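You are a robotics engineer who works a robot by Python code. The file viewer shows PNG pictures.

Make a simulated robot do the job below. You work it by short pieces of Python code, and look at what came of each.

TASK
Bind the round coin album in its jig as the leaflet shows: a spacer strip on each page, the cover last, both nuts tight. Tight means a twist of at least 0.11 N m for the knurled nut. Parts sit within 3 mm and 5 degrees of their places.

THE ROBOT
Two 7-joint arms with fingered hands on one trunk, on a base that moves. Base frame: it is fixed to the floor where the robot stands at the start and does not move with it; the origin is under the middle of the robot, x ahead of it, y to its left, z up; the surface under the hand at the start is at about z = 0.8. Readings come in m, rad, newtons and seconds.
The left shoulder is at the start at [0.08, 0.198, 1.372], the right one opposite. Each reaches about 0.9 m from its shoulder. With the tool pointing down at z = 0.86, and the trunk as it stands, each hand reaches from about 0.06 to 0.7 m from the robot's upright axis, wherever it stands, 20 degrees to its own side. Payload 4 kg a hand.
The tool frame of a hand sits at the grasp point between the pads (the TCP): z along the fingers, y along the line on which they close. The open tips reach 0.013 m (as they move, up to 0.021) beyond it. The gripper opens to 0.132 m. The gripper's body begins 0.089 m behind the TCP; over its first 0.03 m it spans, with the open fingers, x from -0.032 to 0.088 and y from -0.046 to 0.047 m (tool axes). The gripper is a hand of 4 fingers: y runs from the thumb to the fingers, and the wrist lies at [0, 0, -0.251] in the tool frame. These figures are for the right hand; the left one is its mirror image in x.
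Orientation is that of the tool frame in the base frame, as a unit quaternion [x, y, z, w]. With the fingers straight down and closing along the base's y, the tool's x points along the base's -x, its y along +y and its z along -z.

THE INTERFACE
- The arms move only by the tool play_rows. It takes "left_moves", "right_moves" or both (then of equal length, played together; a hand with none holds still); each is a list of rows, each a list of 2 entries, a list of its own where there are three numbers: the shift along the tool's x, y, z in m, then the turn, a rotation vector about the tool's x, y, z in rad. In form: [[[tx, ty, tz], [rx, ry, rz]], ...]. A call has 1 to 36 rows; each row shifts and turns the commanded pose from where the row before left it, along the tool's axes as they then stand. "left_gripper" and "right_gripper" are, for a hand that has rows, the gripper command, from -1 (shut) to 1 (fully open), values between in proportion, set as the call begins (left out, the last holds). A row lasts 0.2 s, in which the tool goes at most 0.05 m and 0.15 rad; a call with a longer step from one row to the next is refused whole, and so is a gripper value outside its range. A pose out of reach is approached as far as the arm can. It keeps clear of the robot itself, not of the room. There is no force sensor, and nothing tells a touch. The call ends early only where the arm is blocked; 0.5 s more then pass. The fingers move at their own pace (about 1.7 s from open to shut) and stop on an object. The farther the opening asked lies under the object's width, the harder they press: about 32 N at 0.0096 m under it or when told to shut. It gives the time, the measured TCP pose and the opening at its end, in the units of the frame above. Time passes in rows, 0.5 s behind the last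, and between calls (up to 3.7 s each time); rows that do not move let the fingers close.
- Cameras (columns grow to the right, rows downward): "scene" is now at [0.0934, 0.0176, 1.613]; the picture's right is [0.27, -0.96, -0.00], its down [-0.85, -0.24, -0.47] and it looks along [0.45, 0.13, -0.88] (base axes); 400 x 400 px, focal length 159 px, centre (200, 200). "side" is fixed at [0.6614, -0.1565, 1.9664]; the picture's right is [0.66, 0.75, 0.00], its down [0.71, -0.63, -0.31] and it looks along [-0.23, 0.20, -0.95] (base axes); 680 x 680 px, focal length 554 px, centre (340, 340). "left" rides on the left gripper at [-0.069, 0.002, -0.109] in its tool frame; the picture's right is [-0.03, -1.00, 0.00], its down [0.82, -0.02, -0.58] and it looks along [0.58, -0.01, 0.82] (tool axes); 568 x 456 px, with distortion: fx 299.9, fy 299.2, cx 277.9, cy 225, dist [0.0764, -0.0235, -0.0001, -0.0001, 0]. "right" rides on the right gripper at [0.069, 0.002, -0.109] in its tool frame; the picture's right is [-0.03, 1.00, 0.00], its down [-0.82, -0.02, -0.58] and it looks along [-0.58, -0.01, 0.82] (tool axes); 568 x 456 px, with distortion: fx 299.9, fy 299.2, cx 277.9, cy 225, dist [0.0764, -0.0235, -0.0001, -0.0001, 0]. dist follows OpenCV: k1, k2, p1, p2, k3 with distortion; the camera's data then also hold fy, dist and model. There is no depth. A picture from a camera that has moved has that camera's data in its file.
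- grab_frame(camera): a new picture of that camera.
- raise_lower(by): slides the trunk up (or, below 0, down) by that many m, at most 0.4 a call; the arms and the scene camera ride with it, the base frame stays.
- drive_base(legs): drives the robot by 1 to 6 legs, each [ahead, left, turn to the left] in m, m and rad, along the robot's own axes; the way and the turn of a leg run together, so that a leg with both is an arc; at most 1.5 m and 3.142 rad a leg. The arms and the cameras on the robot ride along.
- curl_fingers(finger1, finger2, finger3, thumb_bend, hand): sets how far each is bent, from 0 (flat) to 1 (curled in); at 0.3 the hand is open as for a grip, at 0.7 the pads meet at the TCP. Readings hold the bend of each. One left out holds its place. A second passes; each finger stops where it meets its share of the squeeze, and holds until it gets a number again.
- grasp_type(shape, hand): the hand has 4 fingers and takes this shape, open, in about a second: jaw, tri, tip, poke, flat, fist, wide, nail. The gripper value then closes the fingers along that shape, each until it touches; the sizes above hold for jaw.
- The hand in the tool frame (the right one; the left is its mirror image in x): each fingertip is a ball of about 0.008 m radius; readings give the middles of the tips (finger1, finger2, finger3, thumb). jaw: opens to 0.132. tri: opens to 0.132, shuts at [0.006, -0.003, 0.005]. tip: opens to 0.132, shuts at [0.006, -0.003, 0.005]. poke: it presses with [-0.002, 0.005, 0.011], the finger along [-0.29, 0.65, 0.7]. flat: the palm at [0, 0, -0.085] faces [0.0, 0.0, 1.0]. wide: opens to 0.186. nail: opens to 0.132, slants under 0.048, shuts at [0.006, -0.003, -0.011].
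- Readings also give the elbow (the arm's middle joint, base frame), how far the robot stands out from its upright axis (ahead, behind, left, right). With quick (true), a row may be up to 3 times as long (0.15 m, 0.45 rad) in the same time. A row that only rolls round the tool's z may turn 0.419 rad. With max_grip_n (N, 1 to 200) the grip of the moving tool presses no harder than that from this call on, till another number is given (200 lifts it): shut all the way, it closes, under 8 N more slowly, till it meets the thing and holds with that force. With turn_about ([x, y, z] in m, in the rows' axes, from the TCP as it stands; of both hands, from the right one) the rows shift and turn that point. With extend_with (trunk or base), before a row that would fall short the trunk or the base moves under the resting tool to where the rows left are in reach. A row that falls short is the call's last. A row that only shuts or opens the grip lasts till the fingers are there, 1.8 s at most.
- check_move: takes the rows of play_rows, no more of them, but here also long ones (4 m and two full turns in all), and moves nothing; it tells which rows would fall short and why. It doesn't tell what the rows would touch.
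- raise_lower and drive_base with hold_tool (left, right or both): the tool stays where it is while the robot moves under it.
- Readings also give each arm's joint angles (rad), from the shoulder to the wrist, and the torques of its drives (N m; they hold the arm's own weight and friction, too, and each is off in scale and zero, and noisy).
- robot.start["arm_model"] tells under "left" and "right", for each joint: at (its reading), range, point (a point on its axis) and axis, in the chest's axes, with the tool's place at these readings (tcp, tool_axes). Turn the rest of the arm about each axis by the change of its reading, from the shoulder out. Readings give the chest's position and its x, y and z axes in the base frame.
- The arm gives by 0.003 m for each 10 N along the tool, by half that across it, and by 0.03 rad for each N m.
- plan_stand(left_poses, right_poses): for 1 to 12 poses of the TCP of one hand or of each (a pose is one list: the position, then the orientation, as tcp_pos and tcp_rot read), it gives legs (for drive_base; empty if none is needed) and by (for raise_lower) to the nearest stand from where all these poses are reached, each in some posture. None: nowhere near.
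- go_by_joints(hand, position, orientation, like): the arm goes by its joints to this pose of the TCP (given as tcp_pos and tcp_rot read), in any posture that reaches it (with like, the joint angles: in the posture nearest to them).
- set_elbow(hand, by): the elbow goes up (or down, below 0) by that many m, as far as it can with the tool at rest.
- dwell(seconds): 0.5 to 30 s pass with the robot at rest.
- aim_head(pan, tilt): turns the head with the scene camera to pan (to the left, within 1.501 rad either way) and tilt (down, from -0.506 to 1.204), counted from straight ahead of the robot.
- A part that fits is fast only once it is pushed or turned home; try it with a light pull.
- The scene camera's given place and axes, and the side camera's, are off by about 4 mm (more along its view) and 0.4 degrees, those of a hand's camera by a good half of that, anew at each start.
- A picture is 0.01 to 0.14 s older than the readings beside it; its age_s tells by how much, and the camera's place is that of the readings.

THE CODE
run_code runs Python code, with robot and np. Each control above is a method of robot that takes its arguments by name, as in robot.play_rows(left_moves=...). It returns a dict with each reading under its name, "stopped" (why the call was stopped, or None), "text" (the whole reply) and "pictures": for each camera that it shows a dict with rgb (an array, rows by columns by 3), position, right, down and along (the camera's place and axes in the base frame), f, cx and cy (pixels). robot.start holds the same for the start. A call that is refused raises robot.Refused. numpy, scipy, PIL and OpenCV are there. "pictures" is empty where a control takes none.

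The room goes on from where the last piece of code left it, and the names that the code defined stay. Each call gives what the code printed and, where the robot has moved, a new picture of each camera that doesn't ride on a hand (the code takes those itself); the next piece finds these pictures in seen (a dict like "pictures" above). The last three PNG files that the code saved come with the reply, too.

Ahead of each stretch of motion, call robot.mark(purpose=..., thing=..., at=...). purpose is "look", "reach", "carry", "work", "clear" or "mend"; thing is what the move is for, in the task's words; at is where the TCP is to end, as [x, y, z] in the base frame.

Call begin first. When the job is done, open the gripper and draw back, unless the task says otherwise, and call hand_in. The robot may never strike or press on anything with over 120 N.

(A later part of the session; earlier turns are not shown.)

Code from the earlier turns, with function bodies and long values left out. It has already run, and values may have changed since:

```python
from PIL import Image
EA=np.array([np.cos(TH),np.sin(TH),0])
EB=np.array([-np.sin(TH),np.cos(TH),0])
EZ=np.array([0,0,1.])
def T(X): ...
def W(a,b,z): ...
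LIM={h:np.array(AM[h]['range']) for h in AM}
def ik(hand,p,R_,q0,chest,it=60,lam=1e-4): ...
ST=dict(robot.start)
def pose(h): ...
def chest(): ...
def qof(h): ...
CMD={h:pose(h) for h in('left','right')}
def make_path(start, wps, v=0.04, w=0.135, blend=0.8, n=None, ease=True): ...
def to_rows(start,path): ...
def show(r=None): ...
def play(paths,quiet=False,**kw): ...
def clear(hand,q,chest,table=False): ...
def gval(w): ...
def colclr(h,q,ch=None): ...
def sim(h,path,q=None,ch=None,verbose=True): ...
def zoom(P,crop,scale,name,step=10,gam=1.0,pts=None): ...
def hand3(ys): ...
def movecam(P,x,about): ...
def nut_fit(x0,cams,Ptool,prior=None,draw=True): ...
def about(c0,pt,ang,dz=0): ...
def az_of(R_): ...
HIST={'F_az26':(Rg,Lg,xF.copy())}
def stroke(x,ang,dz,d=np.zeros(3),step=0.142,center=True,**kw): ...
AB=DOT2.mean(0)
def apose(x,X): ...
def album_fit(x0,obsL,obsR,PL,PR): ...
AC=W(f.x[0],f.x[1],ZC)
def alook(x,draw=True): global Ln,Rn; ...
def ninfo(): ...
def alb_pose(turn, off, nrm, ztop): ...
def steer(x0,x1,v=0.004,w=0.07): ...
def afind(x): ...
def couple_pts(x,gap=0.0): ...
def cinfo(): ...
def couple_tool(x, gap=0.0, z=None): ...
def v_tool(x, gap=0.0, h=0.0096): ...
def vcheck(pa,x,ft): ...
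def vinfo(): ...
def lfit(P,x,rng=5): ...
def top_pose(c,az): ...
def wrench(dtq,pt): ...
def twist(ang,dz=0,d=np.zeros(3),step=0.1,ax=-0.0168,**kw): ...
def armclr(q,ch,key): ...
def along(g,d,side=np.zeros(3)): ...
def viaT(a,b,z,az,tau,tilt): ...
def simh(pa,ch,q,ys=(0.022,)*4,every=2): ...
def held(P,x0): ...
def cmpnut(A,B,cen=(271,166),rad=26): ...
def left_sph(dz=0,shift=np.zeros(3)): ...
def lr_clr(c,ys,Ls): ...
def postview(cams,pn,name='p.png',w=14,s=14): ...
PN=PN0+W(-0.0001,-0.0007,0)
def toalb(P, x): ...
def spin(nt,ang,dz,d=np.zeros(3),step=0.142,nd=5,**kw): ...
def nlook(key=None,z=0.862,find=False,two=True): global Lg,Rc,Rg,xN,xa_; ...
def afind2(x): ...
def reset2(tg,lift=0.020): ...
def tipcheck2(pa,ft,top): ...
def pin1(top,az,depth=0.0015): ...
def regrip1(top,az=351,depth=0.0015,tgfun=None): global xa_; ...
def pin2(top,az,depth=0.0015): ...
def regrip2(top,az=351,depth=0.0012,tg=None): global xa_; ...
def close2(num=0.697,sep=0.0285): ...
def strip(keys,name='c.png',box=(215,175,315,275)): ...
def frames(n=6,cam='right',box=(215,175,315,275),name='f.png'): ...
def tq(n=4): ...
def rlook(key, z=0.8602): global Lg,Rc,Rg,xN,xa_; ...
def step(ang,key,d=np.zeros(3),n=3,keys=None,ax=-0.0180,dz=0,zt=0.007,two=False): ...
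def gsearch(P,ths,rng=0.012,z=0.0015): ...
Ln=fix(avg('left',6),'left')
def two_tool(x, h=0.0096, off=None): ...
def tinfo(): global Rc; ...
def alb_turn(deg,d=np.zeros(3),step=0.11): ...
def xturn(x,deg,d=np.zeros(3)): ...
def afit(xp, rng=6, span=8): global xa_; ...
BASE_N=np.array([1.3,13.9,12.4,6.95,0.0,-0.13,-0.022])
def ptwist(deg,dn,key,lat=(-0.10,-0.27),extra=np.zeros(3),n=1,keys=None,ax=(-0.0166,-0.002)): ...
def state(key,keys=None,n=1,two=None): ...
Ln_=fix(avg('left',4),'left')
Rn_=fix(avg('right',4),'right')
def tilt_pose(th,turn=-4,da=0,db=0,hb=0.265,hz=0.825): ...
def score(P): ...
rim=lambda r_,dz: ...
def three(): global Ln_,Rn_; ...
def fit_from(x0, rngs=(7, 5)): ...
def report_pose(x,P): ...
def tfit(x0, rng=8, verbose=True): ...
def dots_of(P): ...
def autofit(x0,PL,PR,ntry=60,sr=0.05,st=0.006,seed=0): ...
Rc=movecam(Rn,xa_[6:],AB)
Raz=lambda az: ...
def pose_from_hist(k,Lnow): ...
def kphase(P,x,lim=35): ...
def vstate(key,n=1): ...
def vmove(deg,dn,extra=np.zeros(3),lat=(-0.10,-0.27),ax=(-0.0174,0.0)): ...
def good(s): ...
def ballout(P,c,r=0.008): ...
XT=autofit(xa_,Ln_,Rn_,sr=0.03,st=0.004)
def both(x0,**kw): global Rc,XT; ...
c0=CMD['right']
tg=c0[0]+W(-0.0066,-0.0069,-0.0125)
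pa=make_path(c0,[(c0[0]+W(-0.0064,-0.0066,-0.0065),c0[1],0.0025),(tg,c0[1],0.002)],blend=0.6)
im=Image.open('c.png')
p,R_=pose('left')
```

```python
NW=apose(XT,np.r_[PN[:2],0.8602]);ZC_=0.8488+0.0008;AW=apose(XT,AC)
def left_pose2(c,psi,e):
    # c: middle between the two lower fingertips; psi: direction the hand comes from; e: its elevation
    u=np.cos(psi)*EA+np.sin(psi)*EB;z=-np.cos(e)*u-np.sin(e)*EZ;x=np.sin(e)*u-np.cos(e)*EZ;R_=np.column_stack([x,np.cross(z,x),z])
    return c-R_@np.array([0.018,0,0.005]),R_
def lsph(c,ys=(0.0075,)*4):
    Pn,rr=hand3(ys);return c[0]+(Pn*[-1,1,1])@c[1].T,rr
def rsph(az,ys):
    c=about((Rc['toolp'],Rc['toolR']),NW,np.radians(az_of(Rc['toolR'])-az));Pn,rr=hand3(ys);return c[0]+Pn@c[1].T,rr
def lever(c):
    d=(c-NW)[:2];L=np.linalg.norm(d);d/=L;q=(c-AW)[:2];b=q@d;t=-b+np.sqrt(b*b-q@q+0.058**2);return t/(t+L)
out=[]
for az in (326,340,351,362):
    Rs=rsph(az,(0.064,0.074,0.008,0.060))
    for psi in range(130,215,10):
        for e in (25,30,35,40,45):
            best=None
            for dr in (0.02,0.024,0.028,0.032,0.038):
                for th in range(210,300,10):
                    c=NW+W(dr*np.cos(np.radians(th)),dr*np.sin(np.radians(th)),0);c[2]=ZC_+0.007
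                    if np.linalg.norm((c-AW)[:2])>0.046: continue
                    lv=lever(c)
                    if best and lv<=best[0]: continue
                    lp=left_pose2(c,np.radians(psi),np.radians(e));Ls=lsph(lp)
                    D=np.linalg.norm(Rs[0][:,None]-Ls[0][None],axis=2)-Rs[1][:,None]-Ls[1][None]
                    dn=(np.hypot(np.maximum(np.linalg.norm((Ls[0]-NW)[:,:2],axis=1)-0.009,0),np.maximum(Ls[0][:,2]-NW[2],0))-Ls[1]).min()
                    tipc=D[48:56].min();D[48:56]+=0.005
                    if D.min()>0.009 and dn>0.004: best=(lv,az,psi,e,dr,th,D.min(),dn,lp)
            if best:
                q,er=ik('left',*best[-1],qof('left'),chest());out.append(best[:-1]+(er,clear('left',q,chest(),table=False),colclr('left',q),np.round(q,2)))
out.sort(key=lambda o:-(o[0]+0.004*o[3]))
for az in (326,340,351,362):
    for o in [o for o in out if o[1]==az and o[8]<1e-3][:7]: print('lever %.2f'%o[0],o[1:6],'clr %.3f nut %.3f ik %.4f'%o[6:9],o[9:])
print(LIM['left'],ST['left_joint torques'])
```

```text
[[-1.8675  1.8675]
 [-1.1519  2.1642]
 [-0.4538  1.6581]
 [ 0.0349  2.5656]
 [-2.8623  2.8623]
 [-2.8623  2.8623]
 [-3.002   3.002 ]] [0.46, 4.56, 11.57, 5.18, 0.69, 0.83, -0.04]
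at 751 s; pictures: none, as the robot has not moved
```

```python
print(len(out))
for o in out[:12]: print('lever %.2f'%o[0],o[1:6],'clr %.3f nut %.3f ik %.4f'%o[6:9],o[9:])
print(qof('left'),T(NW),T(AW),az_of(Rc['toolR']))
Rs=rsph(326,(0.064,0.074,0.008,0.060))
for psi,e,dr,th in ((140,30,0.03,240),(140,30,0.03,220),(160,30,0.03,230),(180,30,0.03,230)):
    c=NW+W(dr*np.cos(np.radians(th)),dr*np.sin(np.radians(th)),0);c[2]=ZC_+0.007;lp=left_pose2(c,np.radians(psi),np.radians(e));Ls=lsph(lp)
    D=np.linalg.norm(Rs[0][:,None]-Ls[0][None],axis=2)-Rs[1][:,None]-Ls[1][None];i,j=np.unravel_index(D.argmin(),D.shape)
    q,er=ik('left',*lp,qof('left'),chest());print(psi,e,dr,th,round(D.min(),4),i,j,round(er,4),np.round(q,2),np.round(T(lp[1].T),2).tolist())
```

```text
6
lever 0.48 (362, 170, 25, 0.032, 240) clr 0.009 nut 0.006 ik 0.0747 ((0.083, 'table', 4), np.float64(0.08), array([ 1.85, -0.74, -0.05,  2.18,  2.84,  2.84,  1.38]))
lever 0.48 (362, 180, 25, 0.032, 240) clr 0.011 nut 0.008 ik 0.0869 ((0.1, 'table', 4), np.float64(0.081), array([ 1.85, -0.77,  0.01,  2.22,  2.84,  2.84,  1.49]))
lever 0.45 (362, 190, 25, 0.028, 230) clr 0.010 nut 0.007 ik 0.1157 ((0.12, 'table', 4), np.float64(0.081), array([ 1.85, -0.76,  0.03,  2.29,  2.84,  2.84,  1.64]))
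lever 0.38 (362, 160, 30, 0.038, 240) clr 0.009 nut 0.007 ik 0.0783 ((0.094, 'table', 4), np.float64(0.048), array([ 1.56, -0.63,  0.01,  2.17,  2.84,  2.84,  1.55]))
lever 0.38 (362, 170, 30, 0.038, 240) clr 0.010 nut 0.010 ik 0.0773 ((0.09, 'table', 4), np.float64(0.083), array([ 1.85, -0.82,  0.02,  2.2 ,  2.84,  2.8 ,  1.4 ]))
lever 0.38 (362, 160, 25, 0.038, 240) clr 0.011 nut 0.007 ik 0.0755 ((0.079, 'table', 4), np.float64(0.06), array([ 1.66, -0.8 ,  0.26,  1.96,  2.84,  2.84,  1.41]))
[ 1.344 -0.712  1.536  0.637  2.683  2.88   1.326] [0.2636 0.2475 0.8614] [0.2887 0.2101 0.8498] 326.2429585905773
140 30 0.03 240 -0.0059 48 31 0.0516 [ 1.06 -0.23 -0.15  2.1   2.84  2.84  1.76] [[-0.38, 0.32, -0.87], [0.64, 0.77, 0.0], [0.66, -0.56, -0.5]]
140 30 0.03 220 0.0024 48 29 0.0439 [ 1.08 -0.2  -0.21  2.12  2.84  2.84  1.74] [[-0.38, 0.32, -0.87], [0.64, 0.77, 0.0], [0.66, -0.56, -0.5]]
160 30 0.03 230 -0.0102 36 85 0.0794 [ 1.52 -0.58  0.    2.17  2.84  2.84  1.6 ] [[-0.47, 0.17, -0.87], [0.34, 0.94, 0.0], [0.81, -0.3, -0.5]]
180 30 0.03 230 -0.0164 37 87 0.0896 [ 1.85 -0.77  0.01  2.27  2.84  2.84  1.55] [[-0.5, 0.0, -0.87], [0.0, 1.0, 0.0], [0.87, -0.0, -0.5]]
at 751 s; pictures: none, as the robot has not moved
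```

```python
robot.mark(purpose='mend',thing='second knurled nut',at=[float(v) for v in CMD['right'][0]])
c0=CMD['right'];axc=c0[0]+c0[1]@np.array([-0.018,-0.0066,0.009]);pe=about(c0,axc,np.radians(29))
chk_=[about(c0,axc,np.radians(29)*t) for t in (0.33,0.66,1)]+[(pe[0]+pe[1][:,1]*d,pe[1]) for d in (0.02,0.04,0.06,0.075)]
sim('right',chk_);print(robot.check_move(right_moves=to_rows(c0,chk_))['text'][:200])
Ls=left_sph();print([lr_clr(c,(0.074,)*4,Ls)[0] for c in chk_])
r=vmove(29,0.002,ax=(-0.018,-0.0066));show(r)
print(ST['right_bend'],np.round(1000*np.array(ST['right_fingertips']),1).tolist(),ST['right_joint torques'])
p,R_=pose('right');w_=wrench(np.array(ST['right_joint torques'])-BASE_N,p+R_@np.array([-0.018,-0.007,0.011]))
nt=both(XT,sr=0.03,st=0.004)
```

```text
right rows 7 worst (0.112, 'table', 4, 0) col 0.069 3 ikerr 0.0001 q [-1.09 -0.16  1.23  0.59  0.69 -2.04 -1.64]
every row is in reach
right fingertips at the last pose, as now bent (base frame): [[0.033, 0.209, 0.86], [0.023, 0.273, 0.86], [0.03, 0.285, 0.861], [0.087, 0.321, 0.861]]
[0.104, 0.095, 0.084, 0.079, 0.077, 0.077, 0.076]
left tab [0.1659 0.3507 0.927 ] err mm [-0.5 -0.2  1.4] mrad [-3. -3. -1.] w 0.1323 q [ 1.34 -0.71  1.54  0.64  2.68  2.88  1.33] clr (0.042, 'wallL', 31)
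right tab [0.2649 0.2269 0.8677] err mm [ 0.1 -0.4  1.3] mrad [ 12. -11.   0.] w 0.108 q [-0.98  0.13  1.01  0.48  0.64 -1.96 -1.79] clr (0.113, 'table', 4)
t 753.0 chest [-0.0435 -0.0591  1.3419]
[0.36, 0.69, 0.7, 0.42] [[17.5, 64.5, 4.9], [-18.5, 10.3, 5.3], [-18.0, -8.1, 2.8], [18.0, -58.9, 5.4]] [2.58, 10.56, 9.23, 4.98, -0.68, -0.05, 0.06]
hand presses with (a,b,z) N [ 3.2  1.7 -8.5] twist cw 0.022 resid [ 0.05 -0.31  0.13  0.02  0.    0.01 -0.  ]
dots 8 14 max res 2.4 cam corr [-1.6 -0.2  0.1 -0.9 -0.4  0.6]
tilt 1.3 [-0.0041 -0.0218  0.9998] turn -0.7 centre [ 1.2 -0.3  0.3]
f1 [[-72.7, -28.1, 14.6, 78.0], [-73.6, -28.5, 27.5, 78.9], [-74.3, -28.7, 37.2, 79.6]]
f2 [[-41.8, 29.1, 13.8, 51.0], [-50.1, 24.8, 23.7, 55.9], [-56.3, 21.6, 31.2, 60.3]]
f3 [[-25.4, 37.4, 16.2, 45.2], [-16.8, 42.0, 26.0, 45.2], [-10.4, 45.5, 33.3, 46.7]]
thumb [[36.4, 29.5, 13.8, 46.8], [38.0, 30.4, 26.5, 48.7], [39.2, 31.2, 35.9, 50.1]]
rim bottom rise [ 0.5  1.3  1.6  1.   0.1 -0.8 -1.  -0.5]
near nut top [0.2668 0.249  0.8612] in tool [-18.2 -11.6   7.6] real-CMD [-0.   0.1  2.2]
at 753 s; pictures: scene, side, l.png, r.png, s.png
```

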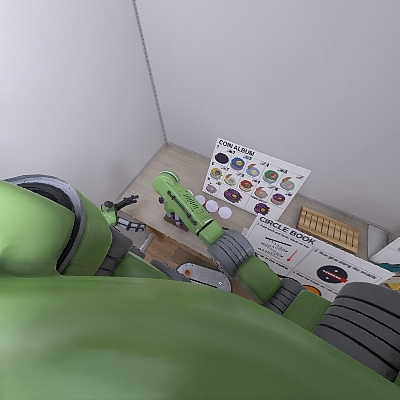

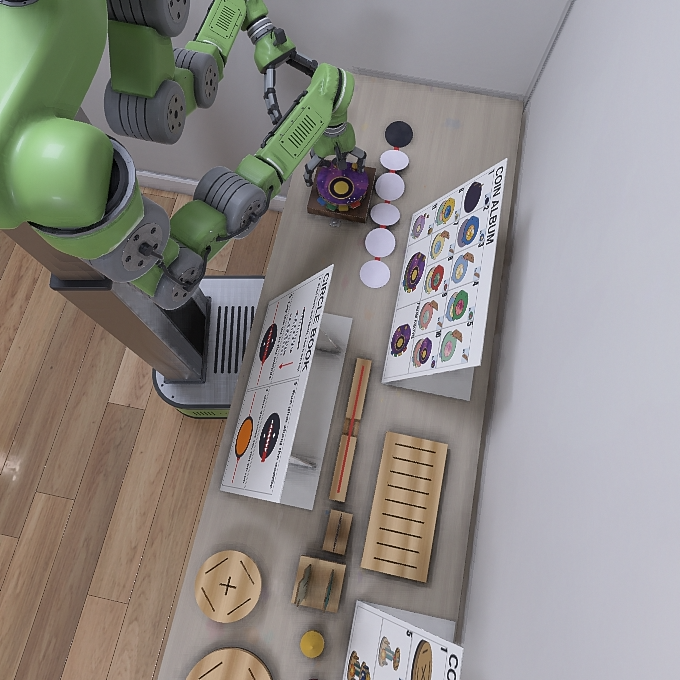

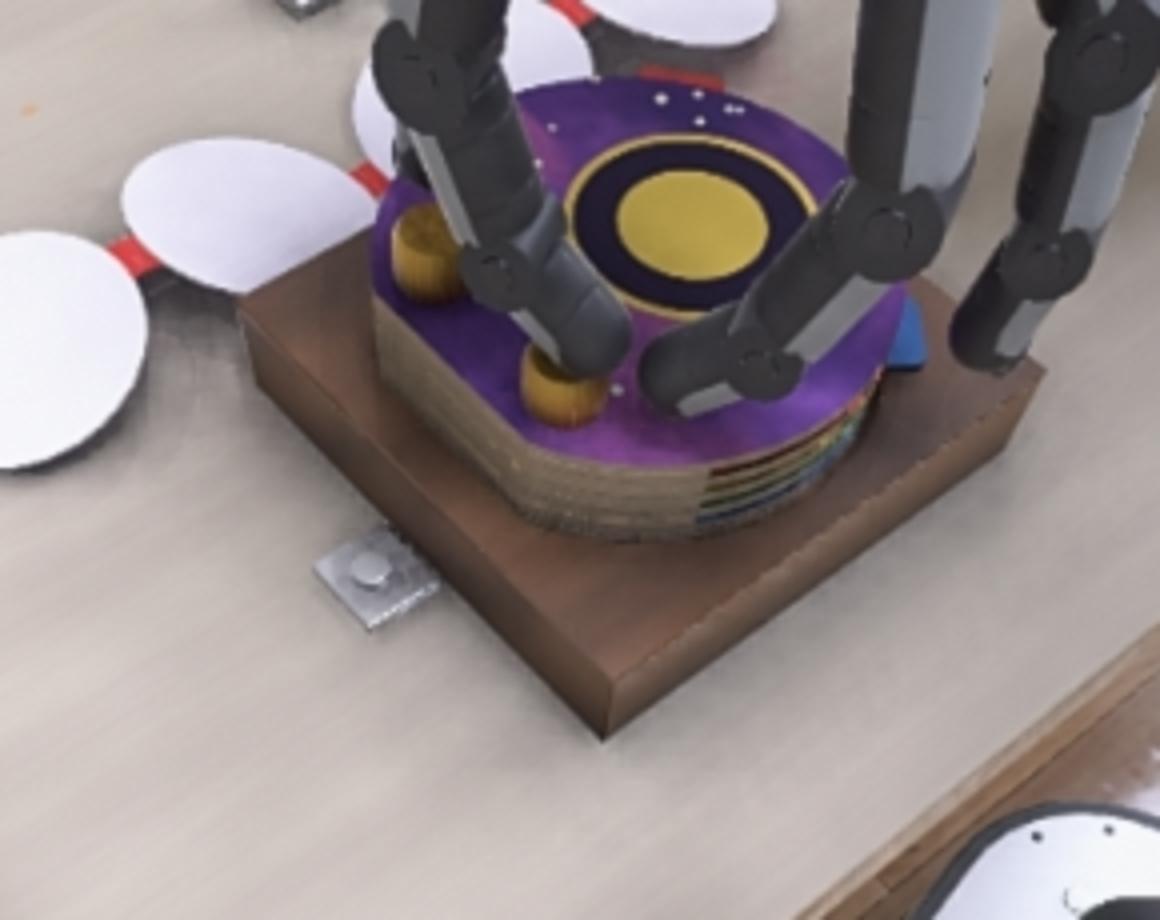

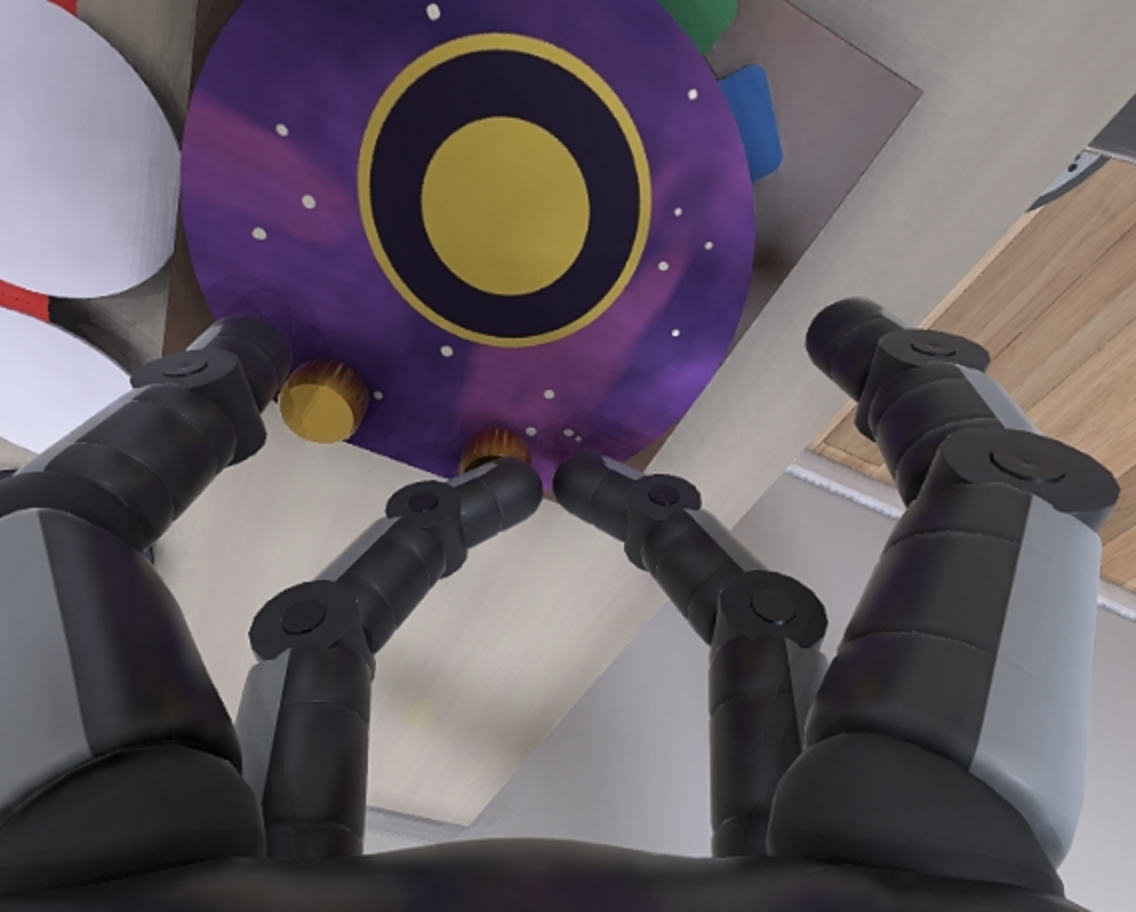

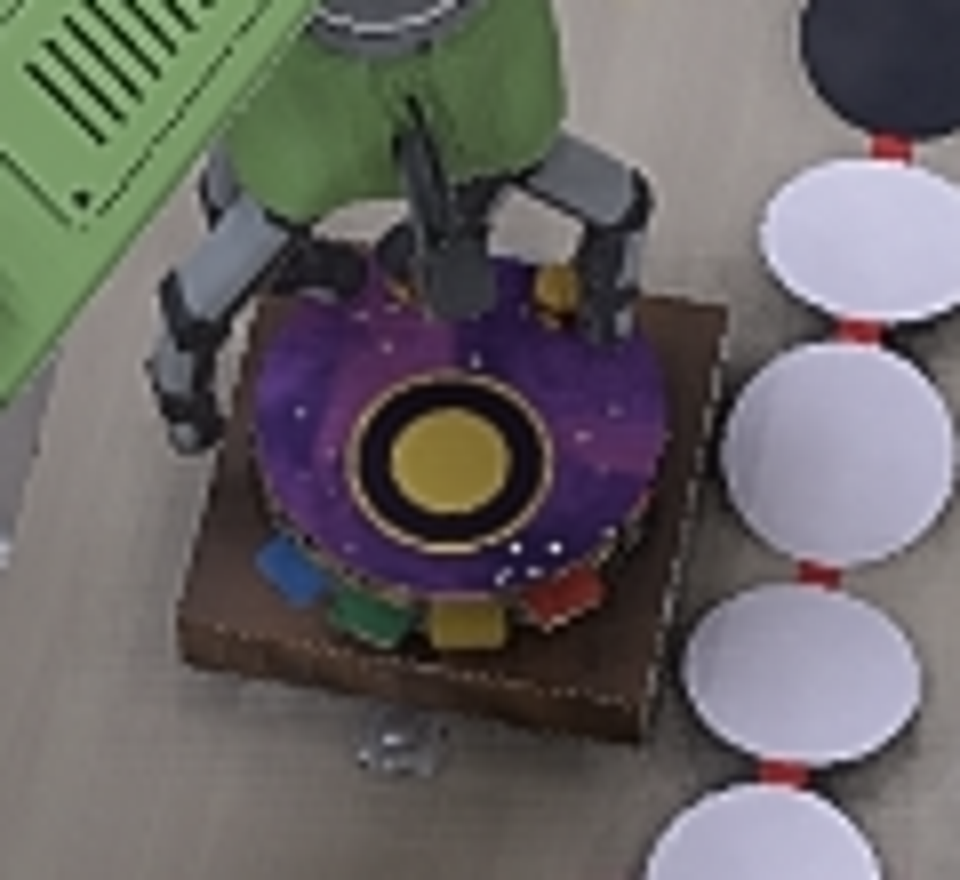

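```python
c0=CMD['right'];y_=c0[1][:,1].copy();y_[2]=0;x_=c0[1][:,0]
pa=[(c0[0]+y_*d+x_*0.0008*min(1,d/0.015)-EZ*0.001*d/0.03,c0[1]) for d in (0.009,0.017,0.025,0.031)]
robot.mark(purpose='mend',thing='second knurled nut',at=[float(v) for v in pa[-1][0]])
r=play({'right':pa},right_gripper=gval(0.062))
def stuckinfo():
    global nt
    print(ST['right_bend'],np.round(1000*np.array(ST['right_fingertips']),1).tolist(),ST['right_joint torques'])
    p,R_=pose('right');w_=wrench(np.array(ST['right_joint torques'])-BASE_N,p+R_@(np.array(ST['right_fingertips'][2])+[0,-0.003,0.006]));print('force in tool',np.round(w_[:3]@R_,1))
    nt=both(XT,sr=0.03,st=0.004)
stuckinfo()
```

```text
left tab [0.1659 0.3501 0.9273] err mm [-0.5 -0.9  1.7] mrad [-1. -4. -2.] w 0.1323 q [ 1.34 -0.71  1.53  0.64  2.68  2.88  1.33] clr (0.043, 'wallL', 31)
right tab [0.2397 0.2139 0.8717] err mm [1.9 1.6 6.3] mrad [ 26. -14.   5.] w 0.0611 q [-1.02 -0.01  1.12  0.55  0.65 -1.99 -1.74] clr (0.115, 'table', 4)
t 754.2 chest [-0.0448 -0.0602  1.3421]
[0.51, 0.51, 0.54, 0.51] [[18.1, 40.1, 4.7], [-17.7, 38.8, 4.8], [-18.2, -35.2, 3.9], [17.3, -39.5, 5.1]] [0.66, 6.26, 7.27, 3.69, 0.06, -0.04, 0.0]
hand presses with (a,b,z) N [  0.9   1.8 -11.8] twist cw 0.041 resid [-0.75 -2.46  0.4   0.39 -0.08  0.04  0.  ]
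force in tool [-1.1 -1.3 11.9]
dots 12 12 max res 3.4 cam corr [-5.4 -3.5 -1.2 -1.7 -0.5  1.3]
tilt 1.2 [-0.0118 -0.0169  0.9998] turn -1.0 centre [ 0.2 -0.5  1.6]
f1 [[-76.5, -31.2, 17.3, 82.6], [-80.8, -33.5, 29.0, 87.4], [-84.0, -35.2, 37.8, 91.1]]
f2 [[-92.2, 1.0, 17.1, 92.2], [-96.7, -1.4, 28.8, 96.7], [-100.1, -3.2, 37.5, 100.2]]
f3 [[-27.3, 36.4, 18.5, 45.5], [-22.4, 39.0, 29.9, 45.0], [-18.8, 41.0, 38.6, 45.1]]
thumb [[-6.7, 7.2, 17.4, 9.8], [-2.4, 9.5, 29.1, 9.8], [0.7, 11.2, 37.9, 11.2]]
rim bottom rise [2.3 2.8 2.6 1.8 0.9 0.4 0.6 1.4]
near nut top [0.266  0.249  0.8622] in tool [-18.3 -40.8  11. ] real-CMD [0.2 1.6 6.7]
at 754 s; pictures: scene, side, l.png, r.png, s.png
```

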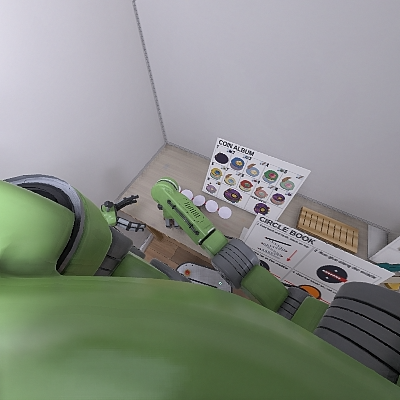

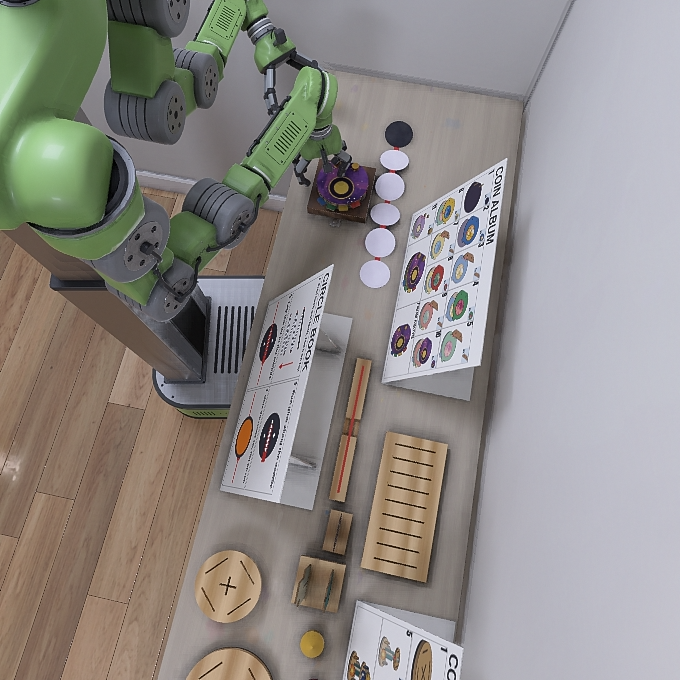

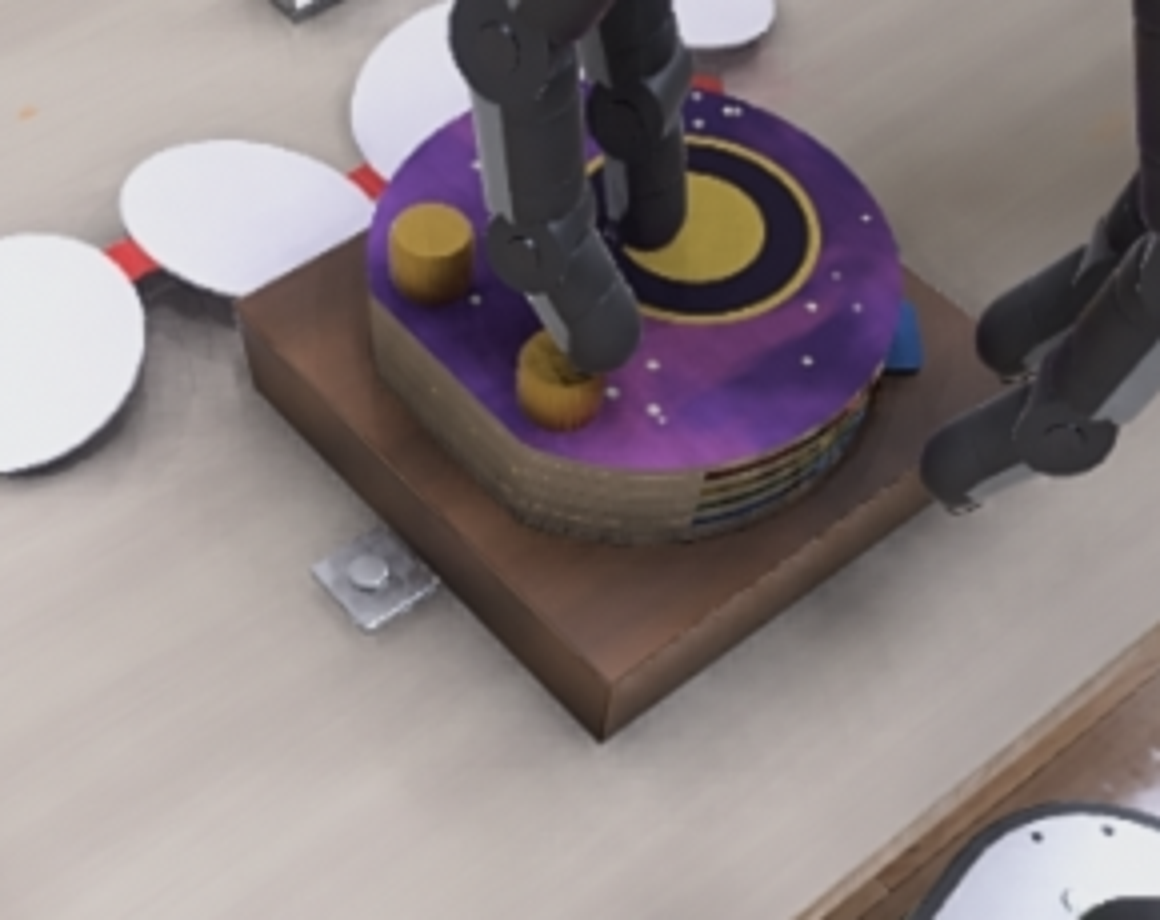

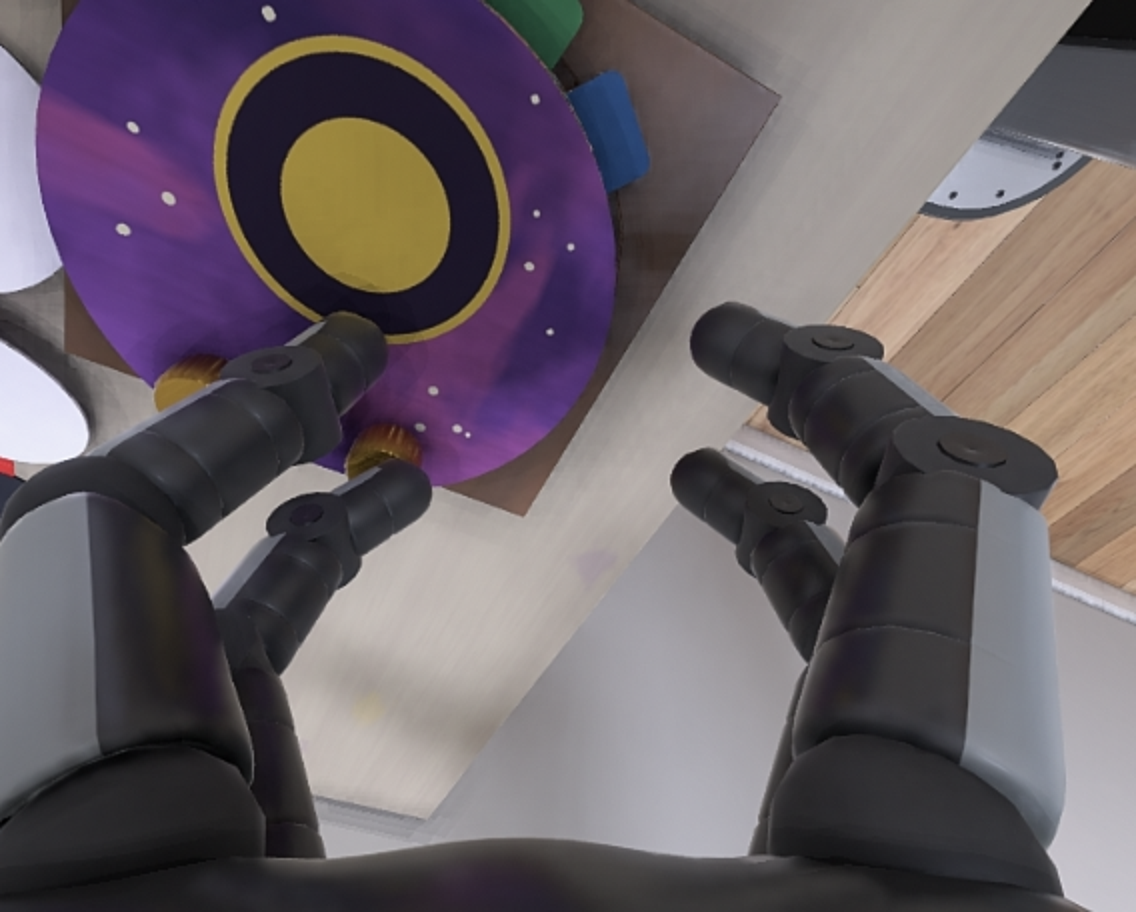

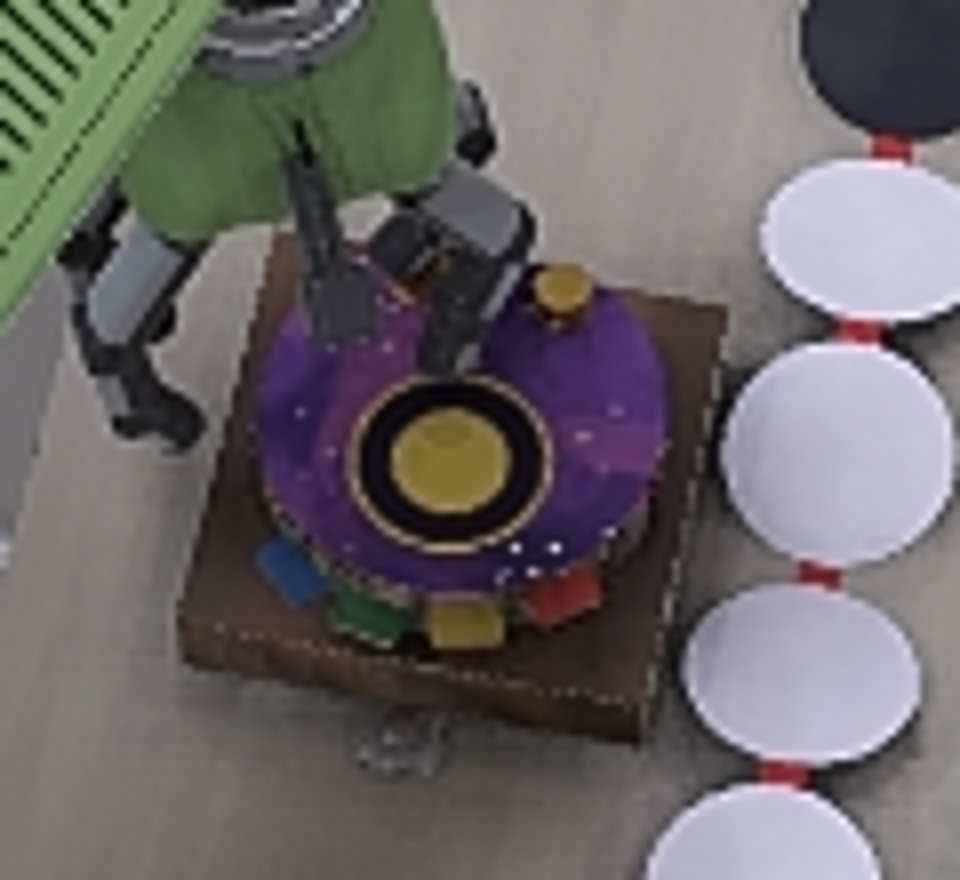

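```python
c0=CMD['right'];tg=c0[0]+W(0.0005,0.0015,0.015)
robot.mark(purpose='mend',thing='second knurled nut',at=[float(v) for v in tg])
r=play({'right':make_path(c0,[(tg,c0[1],0.005)],blend=0.4)})
xa_=alook(XT,draw=False,rng=6);tinfo()
Rg=toalb(Rc,xa_);Lg=toalb(Ln,xa_)
xn=nut_fit(np.r_[PN[:2],0.860,0,0],[Rg,Lg],Rg,draw=False)
zoom(Ln,(230,0,410,190),5,'l.png',step=20,gam=0.8)
```

```text
left tab [0.1663 0.3508 0.9274] err mm [-0.1 -0.2  1.8] mrad [-4. -3. -2.] w 0.1323 q [ 1.34 -0.71  1.54  0.64  2.68  2.88  1.33] clr (0.039, 'wallL', 31)
right tab [0.2402 0.2141 0.8783] err mm [ 2.   0.3 -2.1] mrad [12. -1.  4.] w 0.0632 q [-1.02  0.    1.14  0.53  0.67 -2.03 -1.71] clr (0.122, 'table', 4)
t 755.7 chest [-0.0427 -0.0556  1.3427]
dots 10 11 worst 0.54 | turn -1.13 deg normal mrad [ -4.2 -16.6] centre - nominal mm [0.31 0.97 1.31] | centre in tool [ 0.0263 -0.0419  0.0292] tq [1.59, 12.2, 12.29, 6.78, 0.04, -0.25, 0.01] w 0.0632
az 297.0 nut tops in tool mm: near [-18.6 -40.7  17.4] far [  1.7 -79.7  17.7] tips over cover [24.2 23.6 22.3 23.9] off [ 0.1  1.5 -1.7]
top [0.2656 0.25   0.8604] tilt [-0.4  0.1] n [(17, 17), (19, 16)] rms 0.31 in tool [-0.0191 -0.0413  0.017 ] [ 0.008  0.004 -1.   ]
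at 756 s; pictures: scene, side, r.png, l.png
```

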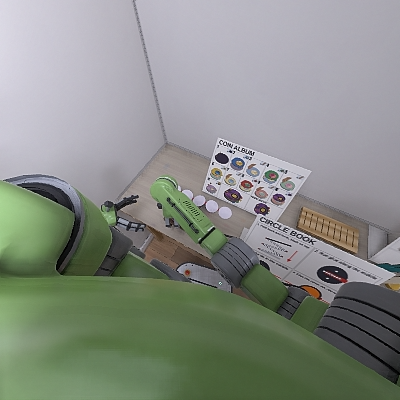

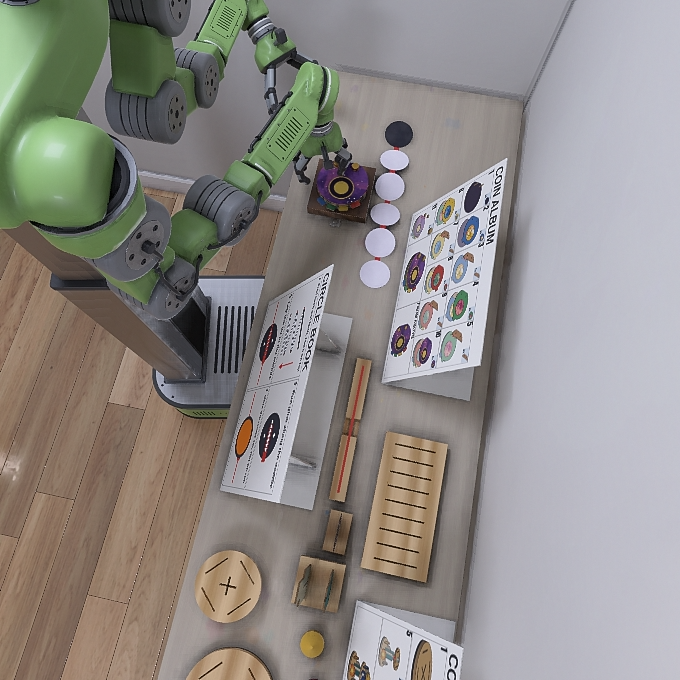

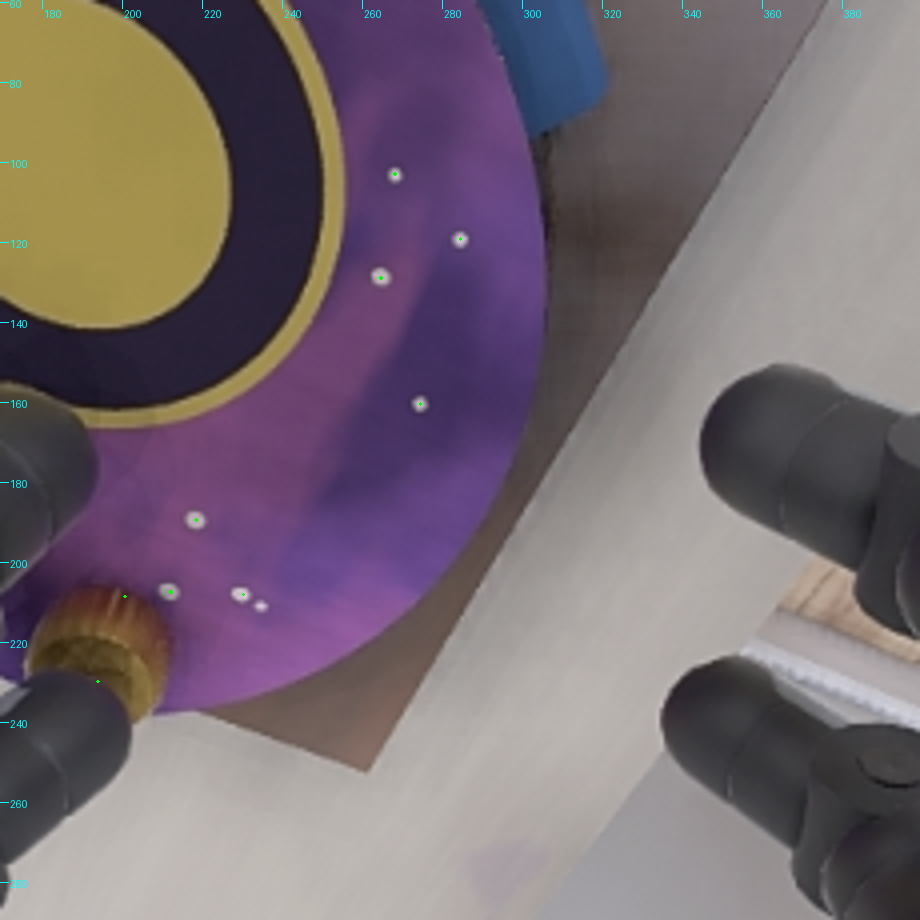

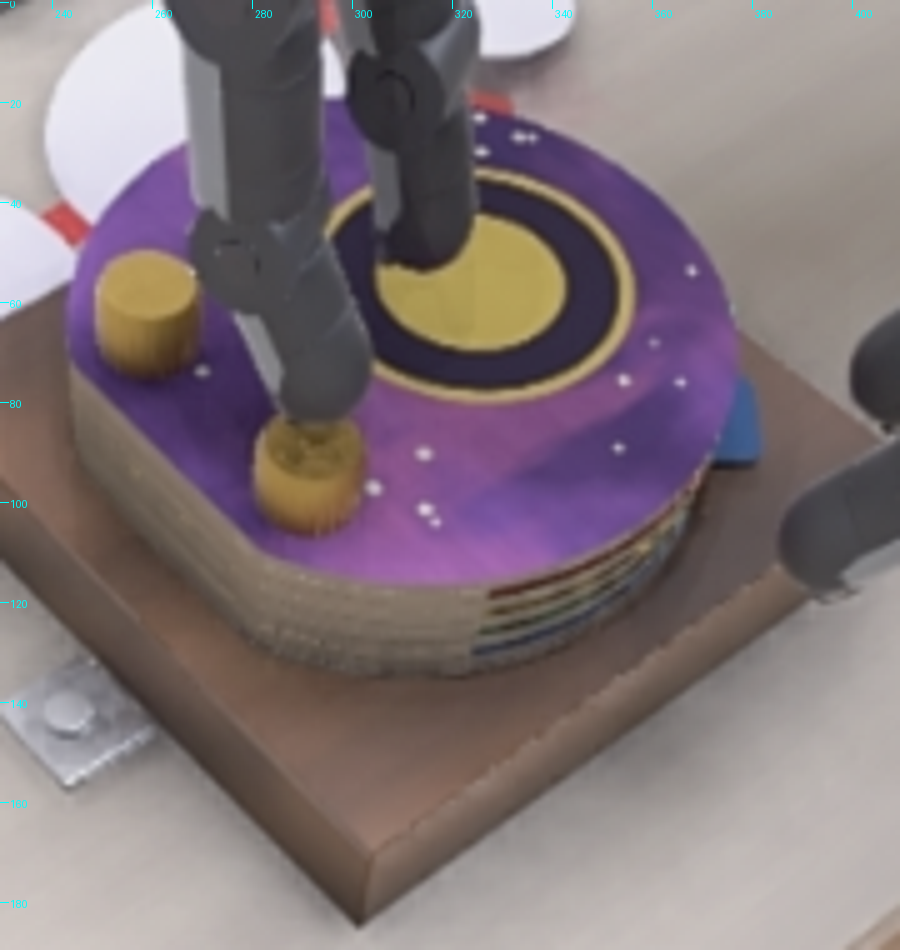

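```python
strip(['N_3g','N_3a','N_3b','N_4g','N_4a','N_4b','F_5a','F_5b'],box=(235,200,305,270))
im=Image.open('c.png');im.resize((1400,700)).save('c.png')
import glob;print(sorted(glob.glob('*'))[:60])
```

```text
['a.png', 'b.png', 'c.png', 'cmp.png', 'f.png', 'k.png', 'l.png', 'now.json', 'p.png', 'pics', 'printed.txt', 'r.png', 's.png', 'z.png', 'z2.png', 'z3.png', 'zn.png']
at 756 s; pictures: c.png
```

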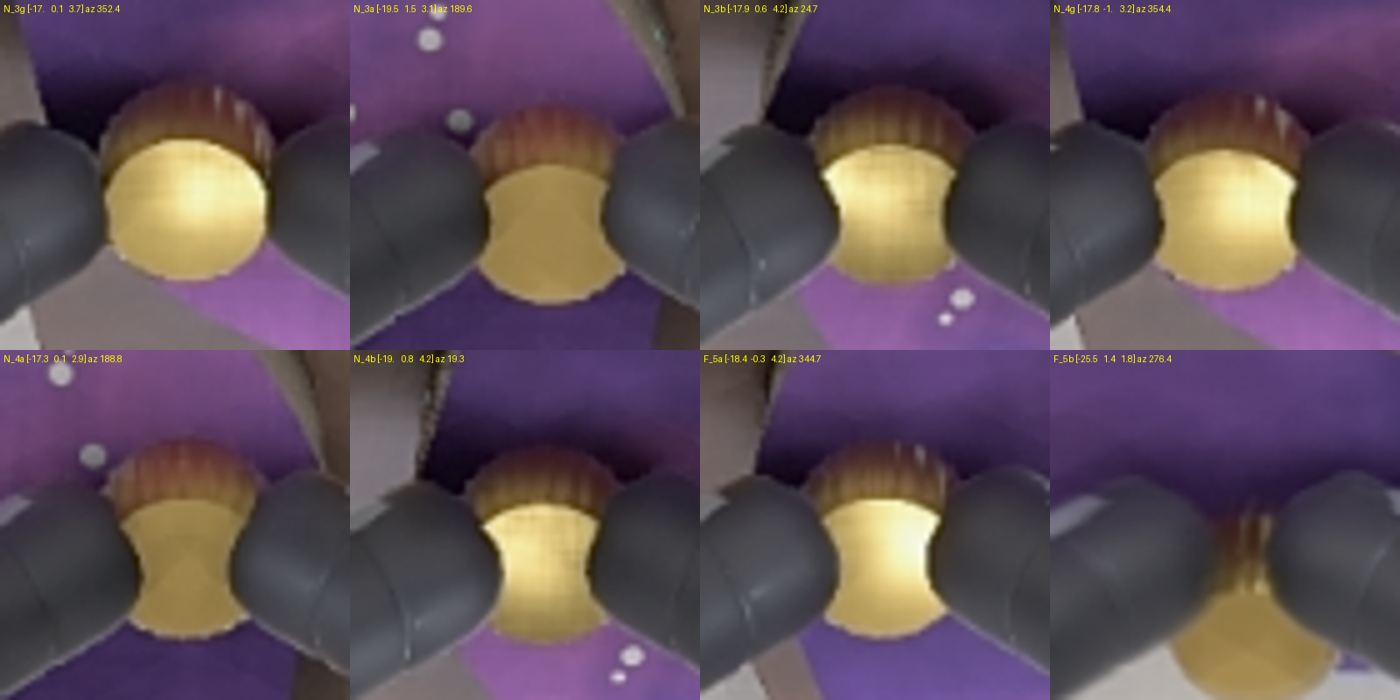

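```python
NN=np.r_[W(0.2655,0.2500,0)[:2],0.8602]
c0=CMD['right'];Rt=top_pose(np.zeros(3),353)[1];ntop=apose(xa_,NN);print(T(ntop))
tg=ntop-Rt@np.array([-0.0179,-0.0003,0.0060])-W(-0.0004,0.0003,-0.0008)
pa=make_path(c0,[(np.r_[(c0[0]*0.5+tg*0.5)[:2],0.8835],top_pose(np.zeros(3),325)[1],0.012),(tg+EZ*0.012,Rt,0.012),(tg,Rt,0.003)],blend=0.6)
tipcheck2(pa,ST['right_fingertips'],0.862)
print(robot.check_move(right_moves=to_rows(c0,pa))['text'][:60])
robot.mark(purpose='reach',thing='second knurled nut',at=[float(v) for v in tg])
r=play({'right':pa})
nlook('N_w0',z=0.8602);P,L_,x=HIST['N_w0'];print(kphase(P,x),kphase(L_,x))
```

```text
[0.2666 0.2512 0.8621]
rows 14 clear of near nut, far nut, cover (mm) [4.3 9.9 5.8] [ 0  4 13]
every row is in reach
right fingertips at the last pose, as 
left tab [0.1665 0.3508 0.9271] err mm [ 0.  -0.1  1.5] mrad [-4. -3. -2.] w 0.1323 q [ 1.34 -0.71  1.54  0.64  2.68  2.88  1.33] clr (0.039, 'wallL', 31)
right tab [0.2873 0.2473 0.8684] err mm [ 2.6 -1.2 -0.5] mrad [ 8. 10.  8.] w 0.0622 q [-0.96  0.31  0.79  0.53  0.65 -1.98 -2.77] clr (0.113, 'table', 4)
t 758.7 chest [-0.0424 -0.0552  1.3427]
dots 12 12 worst 0.86 | turn -1.09 deg normal mrad [ -6.  -15.4] centre - nominal mm [0.89 0.4  0.71] | centre in tool [0.008  0.0364 0.0184] tq [1.22, 14.63, 12.66, 7.21, 0.0, -0.07, -0.02] w 0.0622
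top [0.2658 0.25   0.8601] tilt [-0.5 -0.3] n [(40, 9), (39, 19)] rms 0.19 in tool [-0.0181 -0.0006  0.0066] [-0.008  0.018 -1.   ]
az 352.6 post moved [1.6 0.7 1.2] real-CMD [ 0.5 -0.7 -0.8] tips [[18.1, 40.1, 4.7], [-17.7, 38.8, 4.8], [-17.5, -38.9, 6.5], [17.3, -39.5, 5.1]]
(np.float64(9.69751860162382), np.float64(0.08262799296852584)) (np.float64(1.6065923635209822), np.float64(0.02161313443253904))
at 759 s; pictures: scene, side, t.png, z.png
```

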